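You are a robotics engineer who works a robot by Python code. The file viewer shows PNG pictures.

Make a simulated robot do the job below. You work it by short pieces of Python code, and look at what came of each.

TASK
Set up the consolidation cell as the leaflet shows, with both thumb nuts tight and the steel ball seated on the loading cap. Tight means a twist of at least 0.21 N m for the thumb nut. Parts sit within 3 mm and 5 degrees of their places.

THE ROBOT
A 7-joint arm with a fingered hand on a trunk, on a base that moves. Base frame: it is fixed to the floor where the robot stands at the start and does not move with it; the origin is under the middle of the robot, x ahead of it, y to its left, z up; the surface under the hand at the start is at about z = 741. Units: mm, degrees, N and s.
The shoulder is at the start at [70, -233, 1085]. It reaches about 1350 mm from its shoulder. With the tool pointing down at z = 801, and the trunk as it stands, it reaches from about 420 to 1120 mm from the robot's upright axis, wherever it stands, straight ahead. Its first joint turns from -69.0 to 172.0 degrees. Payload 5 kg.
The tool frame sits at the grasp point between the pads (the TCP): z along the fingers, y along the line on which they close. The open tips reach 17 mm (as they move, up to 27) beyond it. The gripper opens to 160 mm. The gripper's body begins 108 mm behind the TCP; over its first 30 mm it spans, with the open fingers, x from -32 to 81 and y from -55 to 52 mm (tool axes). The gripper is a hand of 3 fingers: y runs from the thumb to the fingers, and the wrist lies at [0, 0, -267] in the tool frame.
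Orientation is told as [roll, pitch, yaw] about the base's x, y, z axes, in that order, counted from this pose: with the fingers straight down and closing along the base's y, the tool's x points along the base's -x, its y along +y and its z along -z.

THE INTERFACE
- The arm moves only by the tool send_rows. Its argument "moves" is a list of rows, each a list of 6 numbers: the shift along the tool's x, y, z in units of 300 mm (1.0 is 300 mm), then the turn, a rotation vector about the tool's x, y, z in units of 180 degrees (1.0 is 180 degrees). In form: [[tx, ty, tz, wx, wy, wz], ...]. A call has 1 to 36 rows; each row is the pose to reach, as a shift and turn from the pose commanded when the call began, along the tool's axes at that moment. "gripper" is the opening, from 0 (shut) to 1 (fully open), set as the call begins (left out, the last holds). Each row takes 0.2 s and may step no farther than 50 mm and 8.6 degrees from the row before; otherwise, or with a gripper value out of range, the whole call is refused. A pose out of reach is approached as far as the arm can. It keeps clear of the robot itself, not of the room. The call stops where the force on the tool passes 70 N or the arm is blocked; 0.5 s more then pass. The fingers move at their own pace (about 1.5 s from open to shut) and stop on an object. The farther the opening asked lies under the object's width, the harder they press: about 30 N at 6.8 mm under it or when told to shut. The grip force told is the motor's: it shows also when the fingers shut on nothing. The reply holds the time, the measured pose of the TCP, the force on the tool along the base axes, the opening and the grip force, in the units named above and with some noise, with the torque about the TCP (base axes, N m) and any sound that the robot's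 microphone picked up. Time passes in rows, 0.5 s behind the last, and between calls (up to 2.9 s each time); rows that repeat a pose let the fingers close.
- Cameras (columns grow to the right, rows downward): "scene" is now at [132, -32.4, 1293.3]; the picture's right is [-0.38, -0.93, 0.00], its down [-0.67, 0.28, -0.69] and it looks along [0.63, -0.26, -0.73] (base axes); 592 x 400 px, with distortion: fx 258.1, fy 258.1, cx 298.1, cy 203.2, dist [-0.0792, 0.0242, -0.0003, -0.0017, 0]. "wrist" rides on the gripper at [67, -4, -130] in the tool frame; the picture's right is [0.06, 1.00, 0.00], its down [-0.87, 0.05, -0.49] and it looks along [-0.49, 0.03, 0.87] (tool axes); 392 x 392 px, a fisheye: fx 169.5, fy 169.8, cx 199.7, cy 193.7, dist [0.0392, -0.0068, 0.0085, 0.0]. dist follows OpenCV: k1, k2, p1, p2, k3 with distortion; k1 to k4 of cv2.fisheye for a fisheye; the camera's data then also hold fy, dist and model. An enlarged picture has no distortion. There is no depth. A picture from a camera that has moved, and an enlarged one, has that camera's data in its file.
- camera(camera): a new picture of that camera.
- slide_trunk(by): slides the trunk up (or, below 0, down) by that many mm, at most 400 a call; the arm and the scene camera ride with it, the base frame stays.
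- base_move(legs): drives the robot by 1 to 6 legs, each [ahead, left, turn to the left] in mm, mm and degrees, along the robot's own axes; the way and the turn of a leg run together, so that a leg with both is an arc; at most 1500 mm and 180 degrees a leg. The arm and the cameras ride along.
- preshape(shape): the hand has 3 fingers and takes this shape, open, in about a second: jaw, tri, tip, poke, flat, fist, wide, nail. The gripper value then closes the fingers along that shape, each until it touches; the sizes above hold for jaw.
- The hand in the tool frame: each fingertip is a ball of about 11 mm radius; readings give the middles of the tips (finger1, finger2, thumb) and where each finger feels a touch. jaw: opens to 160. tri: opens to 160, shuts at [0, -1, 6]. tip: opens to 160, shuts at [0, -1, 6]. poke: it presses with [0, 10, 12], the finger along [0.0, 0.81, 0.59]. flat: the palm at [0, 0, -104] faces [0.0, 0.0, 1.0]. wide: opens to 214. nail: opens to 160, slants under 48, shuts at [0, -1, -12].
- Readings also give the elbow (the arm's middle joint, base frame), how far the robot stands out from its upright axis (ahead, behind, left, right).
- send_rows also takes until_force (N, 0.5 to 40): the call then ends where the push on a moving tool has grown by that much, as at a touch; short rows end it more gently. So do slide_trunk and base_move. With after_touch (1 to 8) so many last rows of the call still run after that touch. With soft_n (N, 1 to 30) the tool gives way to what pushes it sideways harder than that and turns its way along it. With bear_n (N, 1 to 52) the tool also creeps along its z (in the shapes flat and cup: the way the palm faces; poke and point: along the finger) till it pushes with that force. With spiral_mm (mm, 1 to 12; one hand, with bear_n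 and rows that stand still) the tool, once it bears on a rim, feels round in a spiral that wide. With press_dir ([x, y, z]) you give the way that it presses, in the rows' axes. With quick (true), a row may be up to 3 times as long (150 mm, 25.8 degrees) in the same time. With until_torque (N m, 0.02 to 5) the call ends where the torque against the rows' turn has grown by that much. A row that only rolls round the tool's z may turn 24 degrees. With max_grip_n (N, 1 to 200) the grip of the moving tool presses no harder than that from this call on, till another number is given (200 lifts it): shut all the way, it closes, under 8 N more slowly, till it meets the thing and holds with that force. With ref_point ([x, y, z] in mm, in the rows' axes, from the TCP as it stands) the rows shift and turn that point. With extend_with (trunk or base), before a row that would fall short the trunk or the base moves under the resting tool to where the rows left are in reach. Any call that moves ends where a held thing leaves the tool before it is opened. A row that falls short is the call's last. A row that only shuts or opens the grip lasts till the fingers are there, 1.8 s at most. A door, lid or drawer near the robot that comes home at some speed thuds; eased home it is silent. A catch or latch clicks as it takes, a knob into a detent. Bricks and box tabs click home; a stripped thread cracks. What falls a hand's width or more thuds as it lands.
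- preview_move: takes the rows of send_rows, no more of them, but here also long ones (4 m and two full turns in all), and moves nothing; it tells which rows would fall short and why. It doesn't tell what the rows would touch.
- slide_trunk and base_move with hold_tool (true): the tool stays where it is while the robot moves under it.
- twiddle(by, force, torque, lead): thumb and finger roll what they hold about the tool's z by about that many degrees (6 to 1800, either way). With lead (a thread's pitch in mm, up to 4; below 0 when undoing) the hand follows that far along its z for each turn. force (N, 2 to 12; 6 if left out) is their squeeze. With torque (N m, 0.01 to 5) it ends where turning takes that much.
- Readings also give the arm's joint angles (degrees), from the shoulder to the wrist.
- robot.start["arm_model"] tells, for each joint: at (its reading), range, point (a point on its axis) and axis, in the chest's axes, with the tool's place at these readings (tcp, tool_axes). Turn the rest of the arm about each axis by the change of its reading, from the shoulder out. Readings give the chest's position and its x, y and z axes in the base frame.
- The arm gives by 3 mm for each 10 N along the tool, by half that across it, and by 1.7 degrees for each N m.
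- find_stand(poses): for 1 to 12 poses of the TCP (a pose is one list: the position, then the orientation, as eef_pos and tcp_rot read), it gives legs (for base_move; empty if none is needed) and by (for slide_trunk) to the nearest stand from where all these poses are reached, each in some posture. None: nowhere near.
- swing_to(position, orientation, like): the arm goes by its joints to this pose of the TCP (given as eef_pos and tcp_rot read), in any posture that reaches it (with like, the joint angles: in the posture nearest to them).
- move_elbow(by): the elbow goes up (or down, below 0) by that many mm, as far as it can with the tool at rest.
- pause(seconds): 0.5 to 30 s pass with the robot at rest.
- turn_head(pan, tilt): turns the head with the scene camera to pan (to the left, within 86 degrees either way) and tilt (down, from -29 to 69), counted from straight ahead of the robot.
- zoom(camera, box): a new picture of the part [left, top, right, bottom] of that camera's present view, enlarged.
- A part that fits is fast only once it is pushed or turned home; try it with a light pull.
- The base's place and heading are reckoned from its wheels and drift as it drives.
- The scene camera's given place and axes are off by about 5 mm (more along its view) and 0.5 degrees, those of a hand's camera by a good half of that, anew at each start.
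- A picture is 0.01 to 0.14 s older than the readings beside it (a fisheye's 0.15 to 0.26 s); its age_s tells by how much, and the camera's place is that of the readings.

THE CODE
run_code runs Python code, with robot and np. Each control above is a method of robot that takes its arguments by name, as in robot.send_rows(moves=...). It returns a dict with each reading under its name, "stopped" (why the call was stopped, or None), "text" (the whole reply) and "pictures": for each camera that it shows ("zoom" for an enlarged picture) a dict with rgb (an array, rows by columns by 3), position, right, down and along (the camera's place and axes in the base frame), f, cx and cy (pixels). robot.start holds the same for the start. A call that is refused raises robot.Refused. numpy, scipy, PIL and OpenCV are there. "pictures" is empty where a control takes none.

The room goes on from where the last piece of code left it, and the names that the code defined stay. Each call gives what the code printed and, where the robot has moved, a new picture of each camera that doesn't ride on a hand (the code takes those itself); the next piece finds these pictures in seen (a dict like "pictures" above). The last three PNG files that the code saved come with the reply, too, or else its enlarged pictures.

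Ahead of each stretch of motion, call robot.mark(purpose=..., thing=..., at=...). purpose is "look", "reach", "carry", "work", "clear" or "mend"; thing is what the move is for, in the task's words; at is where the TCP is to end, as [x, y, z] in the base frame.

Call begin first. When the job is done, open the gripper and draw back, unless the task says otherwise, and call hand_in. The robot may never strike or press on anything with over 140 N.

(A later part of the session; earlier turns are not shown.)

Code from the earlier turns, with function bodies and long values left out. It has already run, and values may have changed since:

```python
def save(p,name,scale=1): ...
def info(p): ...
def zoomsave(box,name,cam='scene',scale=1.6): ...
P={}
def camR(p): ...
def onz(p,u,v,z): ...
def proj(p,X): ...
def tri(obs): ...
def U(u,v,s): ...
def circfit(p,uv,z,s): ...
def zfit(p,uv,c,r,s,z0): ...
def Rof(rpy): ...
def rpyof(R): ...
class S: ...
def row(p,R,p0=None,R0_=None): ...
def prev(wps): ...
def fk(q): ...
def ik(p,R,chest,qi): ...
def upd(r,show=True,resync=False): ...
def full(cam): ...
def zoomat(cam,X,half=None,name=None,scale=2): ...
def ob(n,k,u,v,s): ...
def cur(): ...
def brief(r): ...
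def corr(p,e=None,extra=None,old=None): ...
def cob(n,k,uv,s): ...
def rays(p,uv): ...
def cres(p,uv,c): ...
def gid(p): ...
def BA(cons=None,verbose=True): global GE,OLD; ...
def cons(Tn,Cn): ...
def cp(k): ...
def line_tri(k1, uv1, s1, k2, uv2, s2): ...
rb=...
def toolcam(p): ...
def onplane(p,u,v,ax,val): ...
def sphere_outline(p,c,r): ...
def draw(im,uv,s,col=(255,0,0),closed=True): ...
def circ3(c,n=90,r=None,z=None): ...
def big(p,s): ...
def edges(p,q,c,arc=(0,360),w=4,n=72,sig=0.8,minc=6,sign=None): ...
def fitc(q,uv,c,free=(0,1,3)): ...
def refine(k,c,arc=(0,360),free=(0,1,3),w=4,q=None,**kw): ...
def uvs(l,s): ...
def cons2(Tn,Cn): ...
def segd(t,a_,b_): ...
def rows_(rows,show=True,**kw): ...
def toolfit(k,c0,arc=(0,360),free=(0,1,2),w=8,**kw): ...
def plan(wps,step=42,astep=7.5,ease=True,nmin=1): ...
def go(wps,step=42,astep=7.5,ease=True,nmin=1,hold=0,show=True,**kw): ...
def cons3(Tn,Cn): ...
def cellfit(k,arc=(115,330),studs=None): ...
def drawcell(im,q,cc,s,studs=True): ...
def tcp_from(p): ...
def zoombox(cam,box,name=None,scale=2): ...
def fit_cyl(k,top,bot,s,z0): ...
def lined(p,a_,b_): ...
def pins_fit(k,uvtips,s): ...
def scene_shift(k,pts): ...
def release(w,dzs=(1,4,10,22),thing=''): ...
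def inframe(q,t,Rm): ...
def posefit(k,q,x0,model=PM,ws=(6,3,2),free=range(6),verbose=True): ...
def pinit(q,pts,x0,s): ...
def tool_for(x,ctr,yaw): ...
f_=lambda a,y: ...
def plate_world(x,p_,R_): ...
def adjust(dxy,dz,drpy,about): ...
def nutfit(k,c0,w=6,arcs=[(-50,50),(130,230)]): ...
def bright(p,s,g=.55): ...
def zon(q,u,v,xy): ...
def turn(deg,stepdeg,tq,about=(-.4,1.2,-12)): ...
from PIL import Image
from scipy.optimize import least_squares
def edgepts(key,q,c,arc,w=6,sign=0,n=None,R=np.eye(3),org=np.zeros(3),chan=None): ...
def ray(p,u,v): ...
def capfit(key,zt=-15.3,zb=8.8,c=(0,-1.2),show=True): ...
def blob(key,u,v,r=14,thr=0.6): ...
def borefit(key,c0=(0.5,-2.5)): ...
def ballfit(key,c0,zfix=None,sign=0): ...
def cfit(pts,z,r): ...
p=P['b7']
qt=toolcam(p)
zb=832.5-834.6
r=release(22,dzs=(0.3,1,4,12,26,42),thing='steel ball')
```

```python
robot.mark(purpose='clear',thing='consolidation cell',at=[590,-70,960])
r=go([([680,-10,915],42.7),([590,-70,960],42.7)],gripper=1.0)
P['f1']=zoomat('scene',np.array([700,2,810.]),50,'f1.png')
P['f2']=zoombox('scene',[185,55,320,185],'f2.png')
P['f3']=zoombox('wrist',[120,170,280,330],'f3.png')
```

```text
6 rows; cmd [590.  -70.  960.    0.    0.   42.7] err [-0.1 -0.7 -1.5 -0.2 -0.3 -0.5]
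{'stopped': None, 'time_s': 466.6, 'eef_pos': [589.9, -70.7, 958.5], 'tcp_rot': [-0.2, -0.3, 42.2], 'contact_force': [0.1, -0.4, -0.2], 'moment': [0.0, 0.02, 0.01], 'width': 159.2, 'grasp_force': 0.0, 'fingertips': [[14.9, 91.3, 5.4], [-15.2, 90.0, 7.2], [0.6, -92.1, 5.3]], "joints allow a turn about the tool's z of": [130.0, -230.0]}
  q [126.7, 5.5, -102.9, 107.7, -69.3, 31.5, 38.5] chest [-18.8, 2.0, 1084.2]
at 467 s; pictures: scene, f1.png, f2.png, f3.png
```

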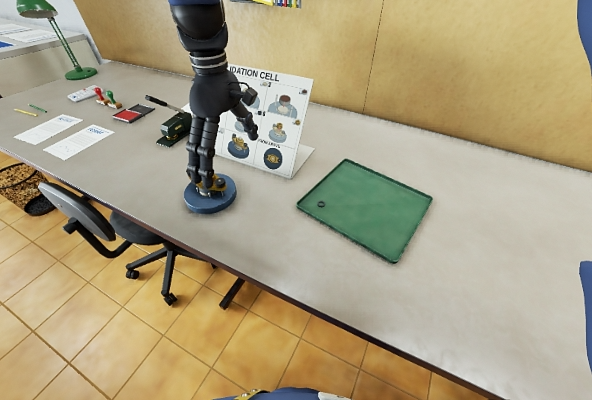

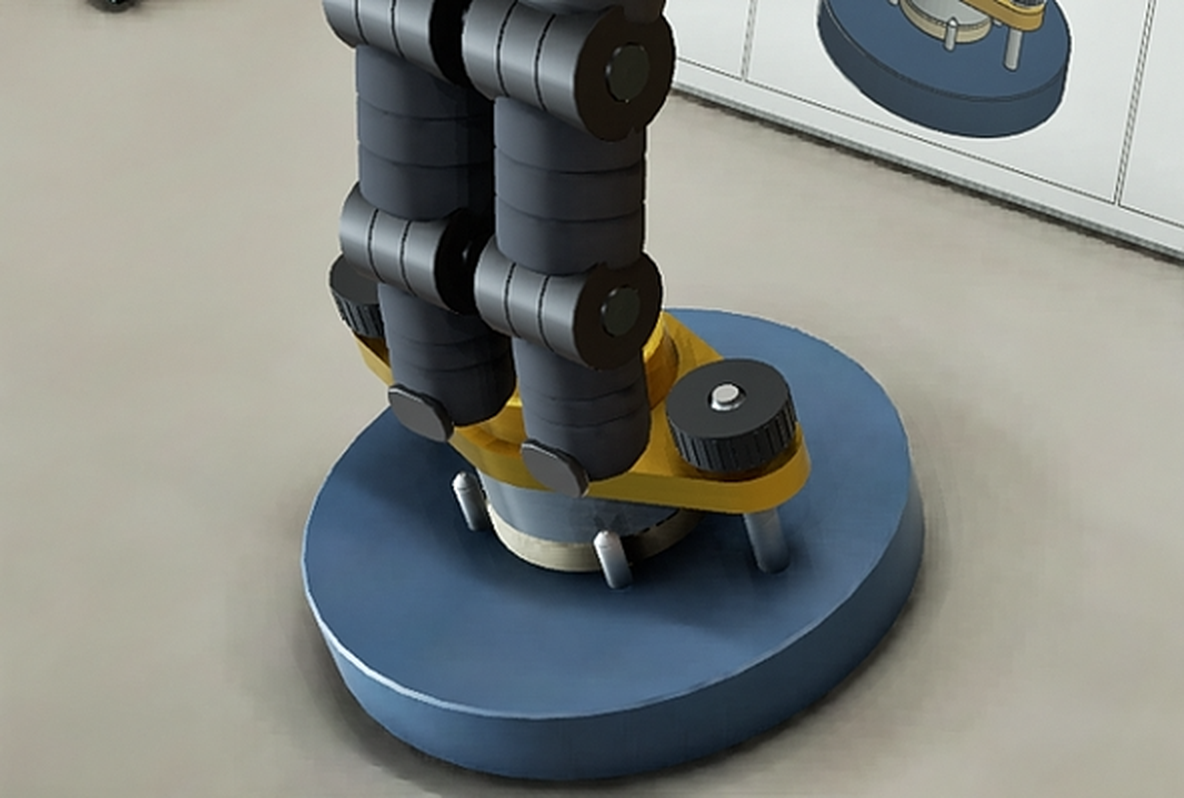

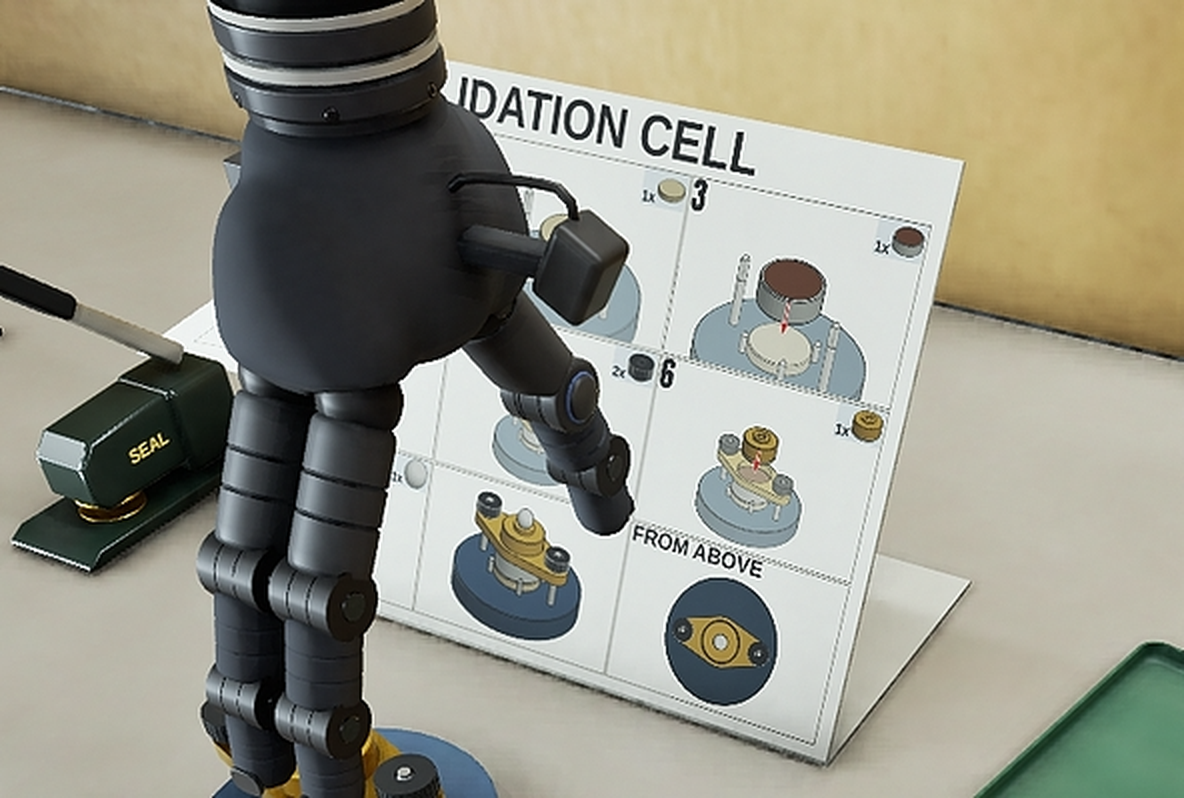

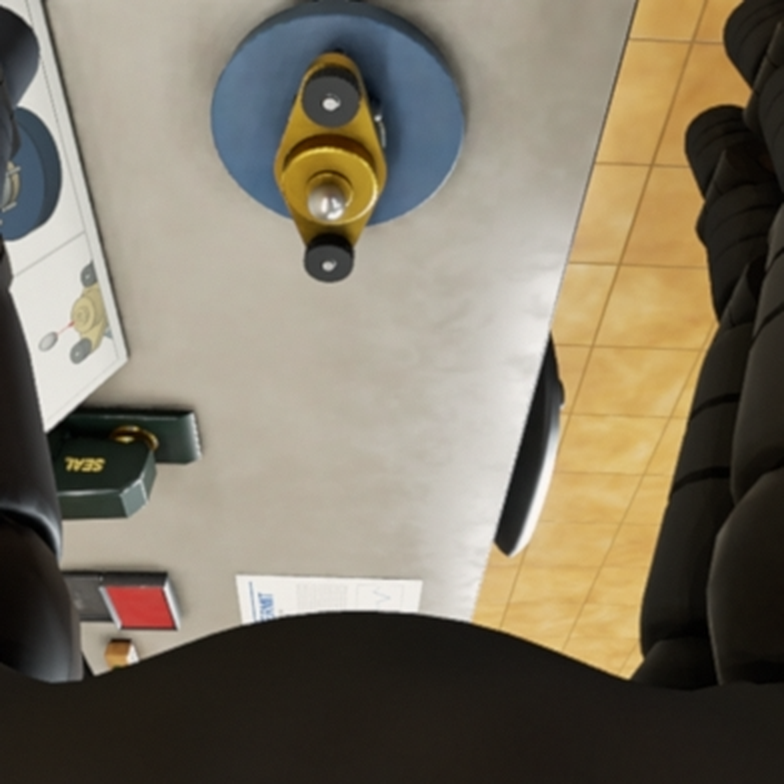

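```python
P['f4']=zoombox('wrist',[160,168,220,232],'f4.png')
p=P['b8']; qt=toolcam(p); z0=875.8
print('studs',onplane(qt,*blob('b8',399,241),2,z0-833.25),onplane(qt,*blob('b8',372,686,9),2,z0-833.25))
print('boss',cfit([(330,497),(345,460),(385,445),(422,460),(438,497)],z0-834.6,11.8))
print('ball',onplane(qt,*U(383,512,2),2,z0-841.2))
q=corr(P['b8s'])
bs=onz(q,*U(552,410,2),834.6); print('boss (scene)',bs)
o=np.array(q['position']); d=ray(q,*U(535,351,2)); t=((bs-o)[:2]@d[:2])/(d[:2]@d[:2]); X=o+t*d; print('ball (scene)',X,'above boss',X[2]-834.6)
```

```text
studs [49.43  0.98 42.55] [-57.25   1.92  42.55]
boss (array([-3.08,  1.22]), np.float64(0.1644708586721818))
ball [-4.25  1.12 34.6 ]
boss (scene) [698.85   1.67 834.6 ]
ball (scene) [698.88   1.34 843.58] above boss 8.984028749468166
at 467 s; pictures: f4.png
```

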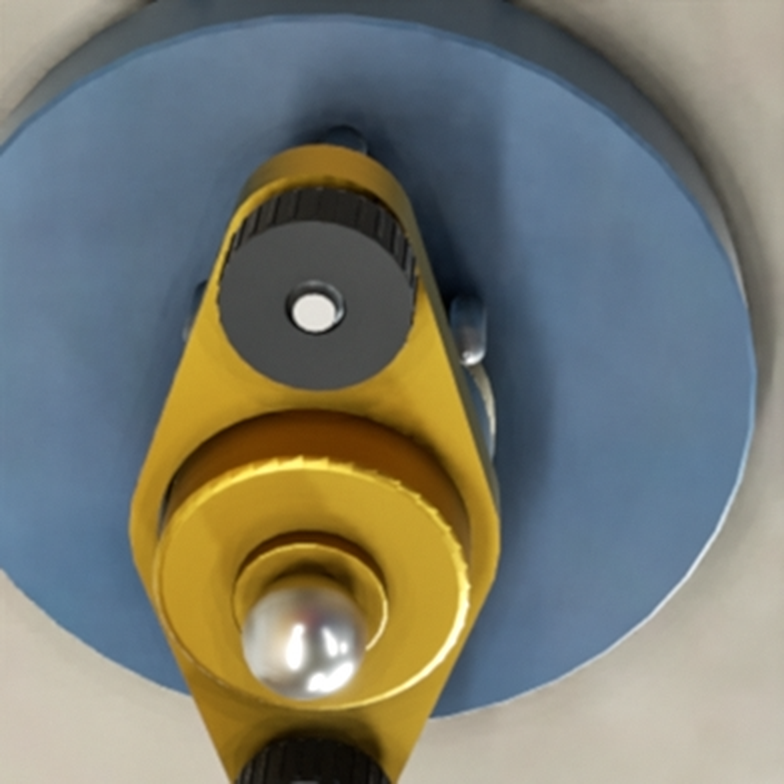

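```python
q=corr(P['b8s'])
im=bright(P['b8s'],2,0.8)
pts=[(448,422),(455,443),(480,461),(520,467),(570,460),(615,438),(645,408),(654,382),(648,362)]
X=np.array([onz(q,*U(u,v,2),834.6) for u,v in pts])
f=least_squares(lambda x:np.hypot(X[:,0]-x[0],X[:,1]-x[1])-x[2],[699,2,12]); print(f.x,np.std(f.fun))
c=f.x
draw(im,proj(q,circ3([c[0],c[1],834.6,c[2]])),2,(0,0,255))
for h,col in ((6.6,(255,0,0)),(9.3,(0,255,0))):
    draw(im,sphere_outline(q,np.array([c[0],c[1],834.6+h]),rb),2,col)
Image.fromarray(im).save('b8so.png')
q=corr(P['f4']); im=bright(P['f4'],2,0.8)
pts=[(236,600),(246,572),(275,551),(312,544),(350,554),(378,580),(387,608),(380,635)]
X=np.array([onz(q,*U(u,v,2),834.6) for u,v in pts])
f=least_squares(lambda x:np.hypot(X[:,0]-x[0],X[:,1]-x[1])-11.8,[699,2]); print(f.x,np.std(f.fun))
c=f.x
draw(im,proj(q,circ3([c[0],c[1],834.6,11.8])),2,(0,0,255))
for h,col in ((6.6,(255,0,0)),(9.3,(0,255,0))):
    draw(im,sphere_outline(q,np.array([c[0],c[1],834.6+h]),rb),2,col)
Image.fromarray(im).save('f4o.png')
```

```text
[700.89   1.76  12.12] 0.21397700327067543
[699.51   0.56] 0.12714934299869152
at 467 s; pictures: b8so.png, f4o.png
```

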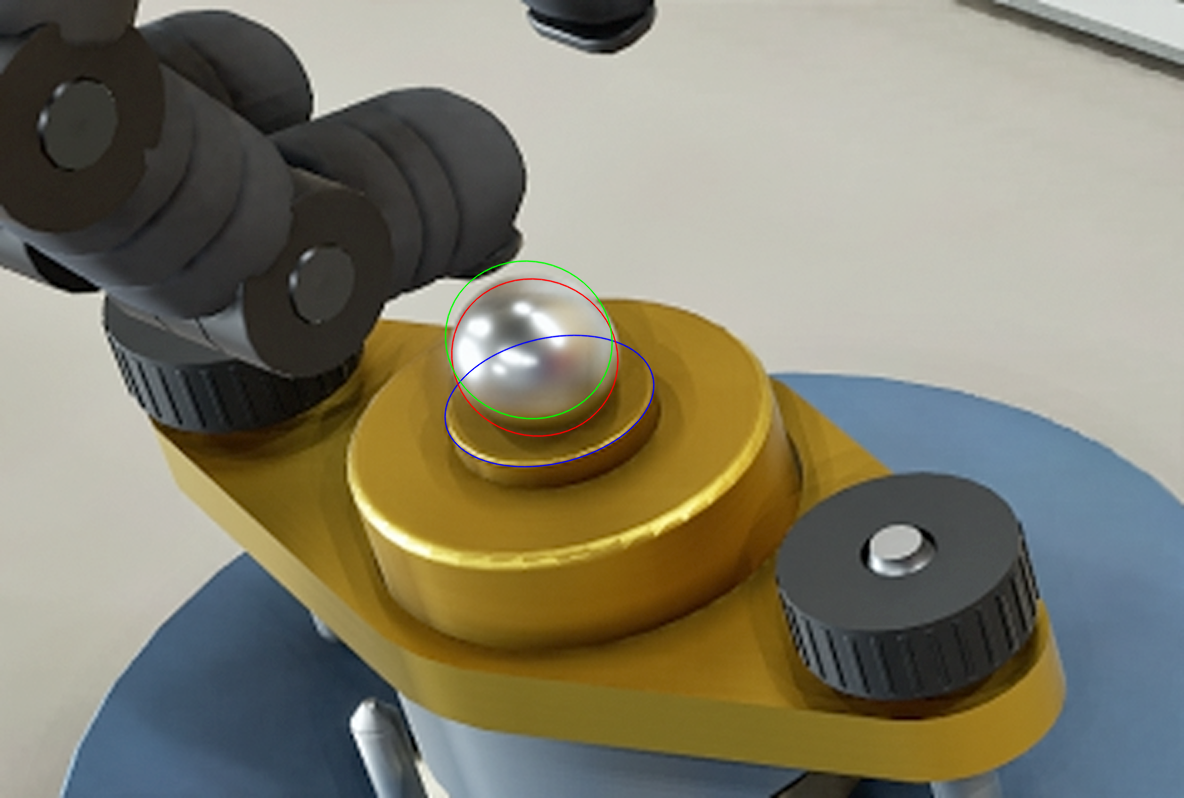

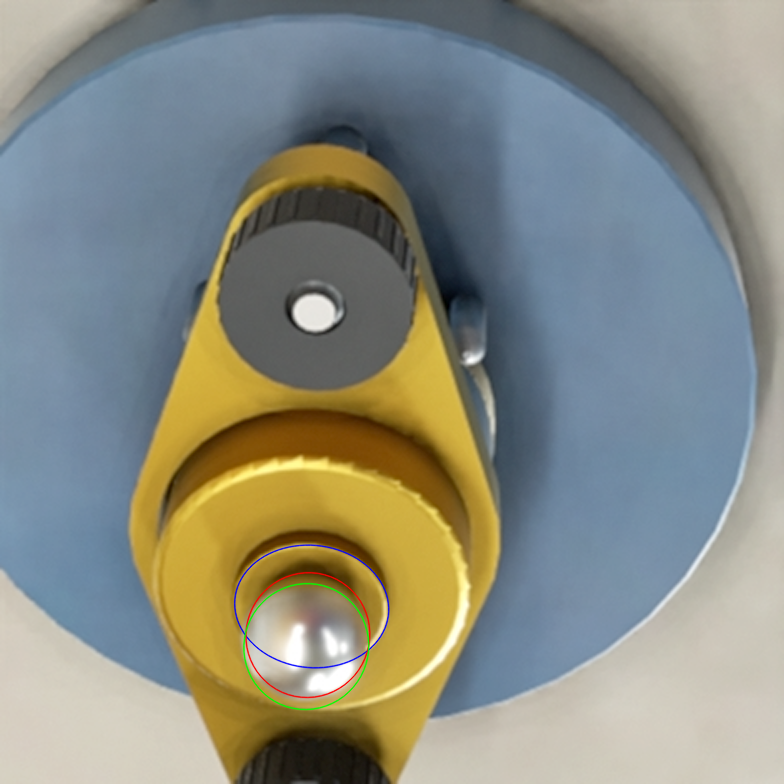

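Request:
hand_in()

```text
Handed in.
```

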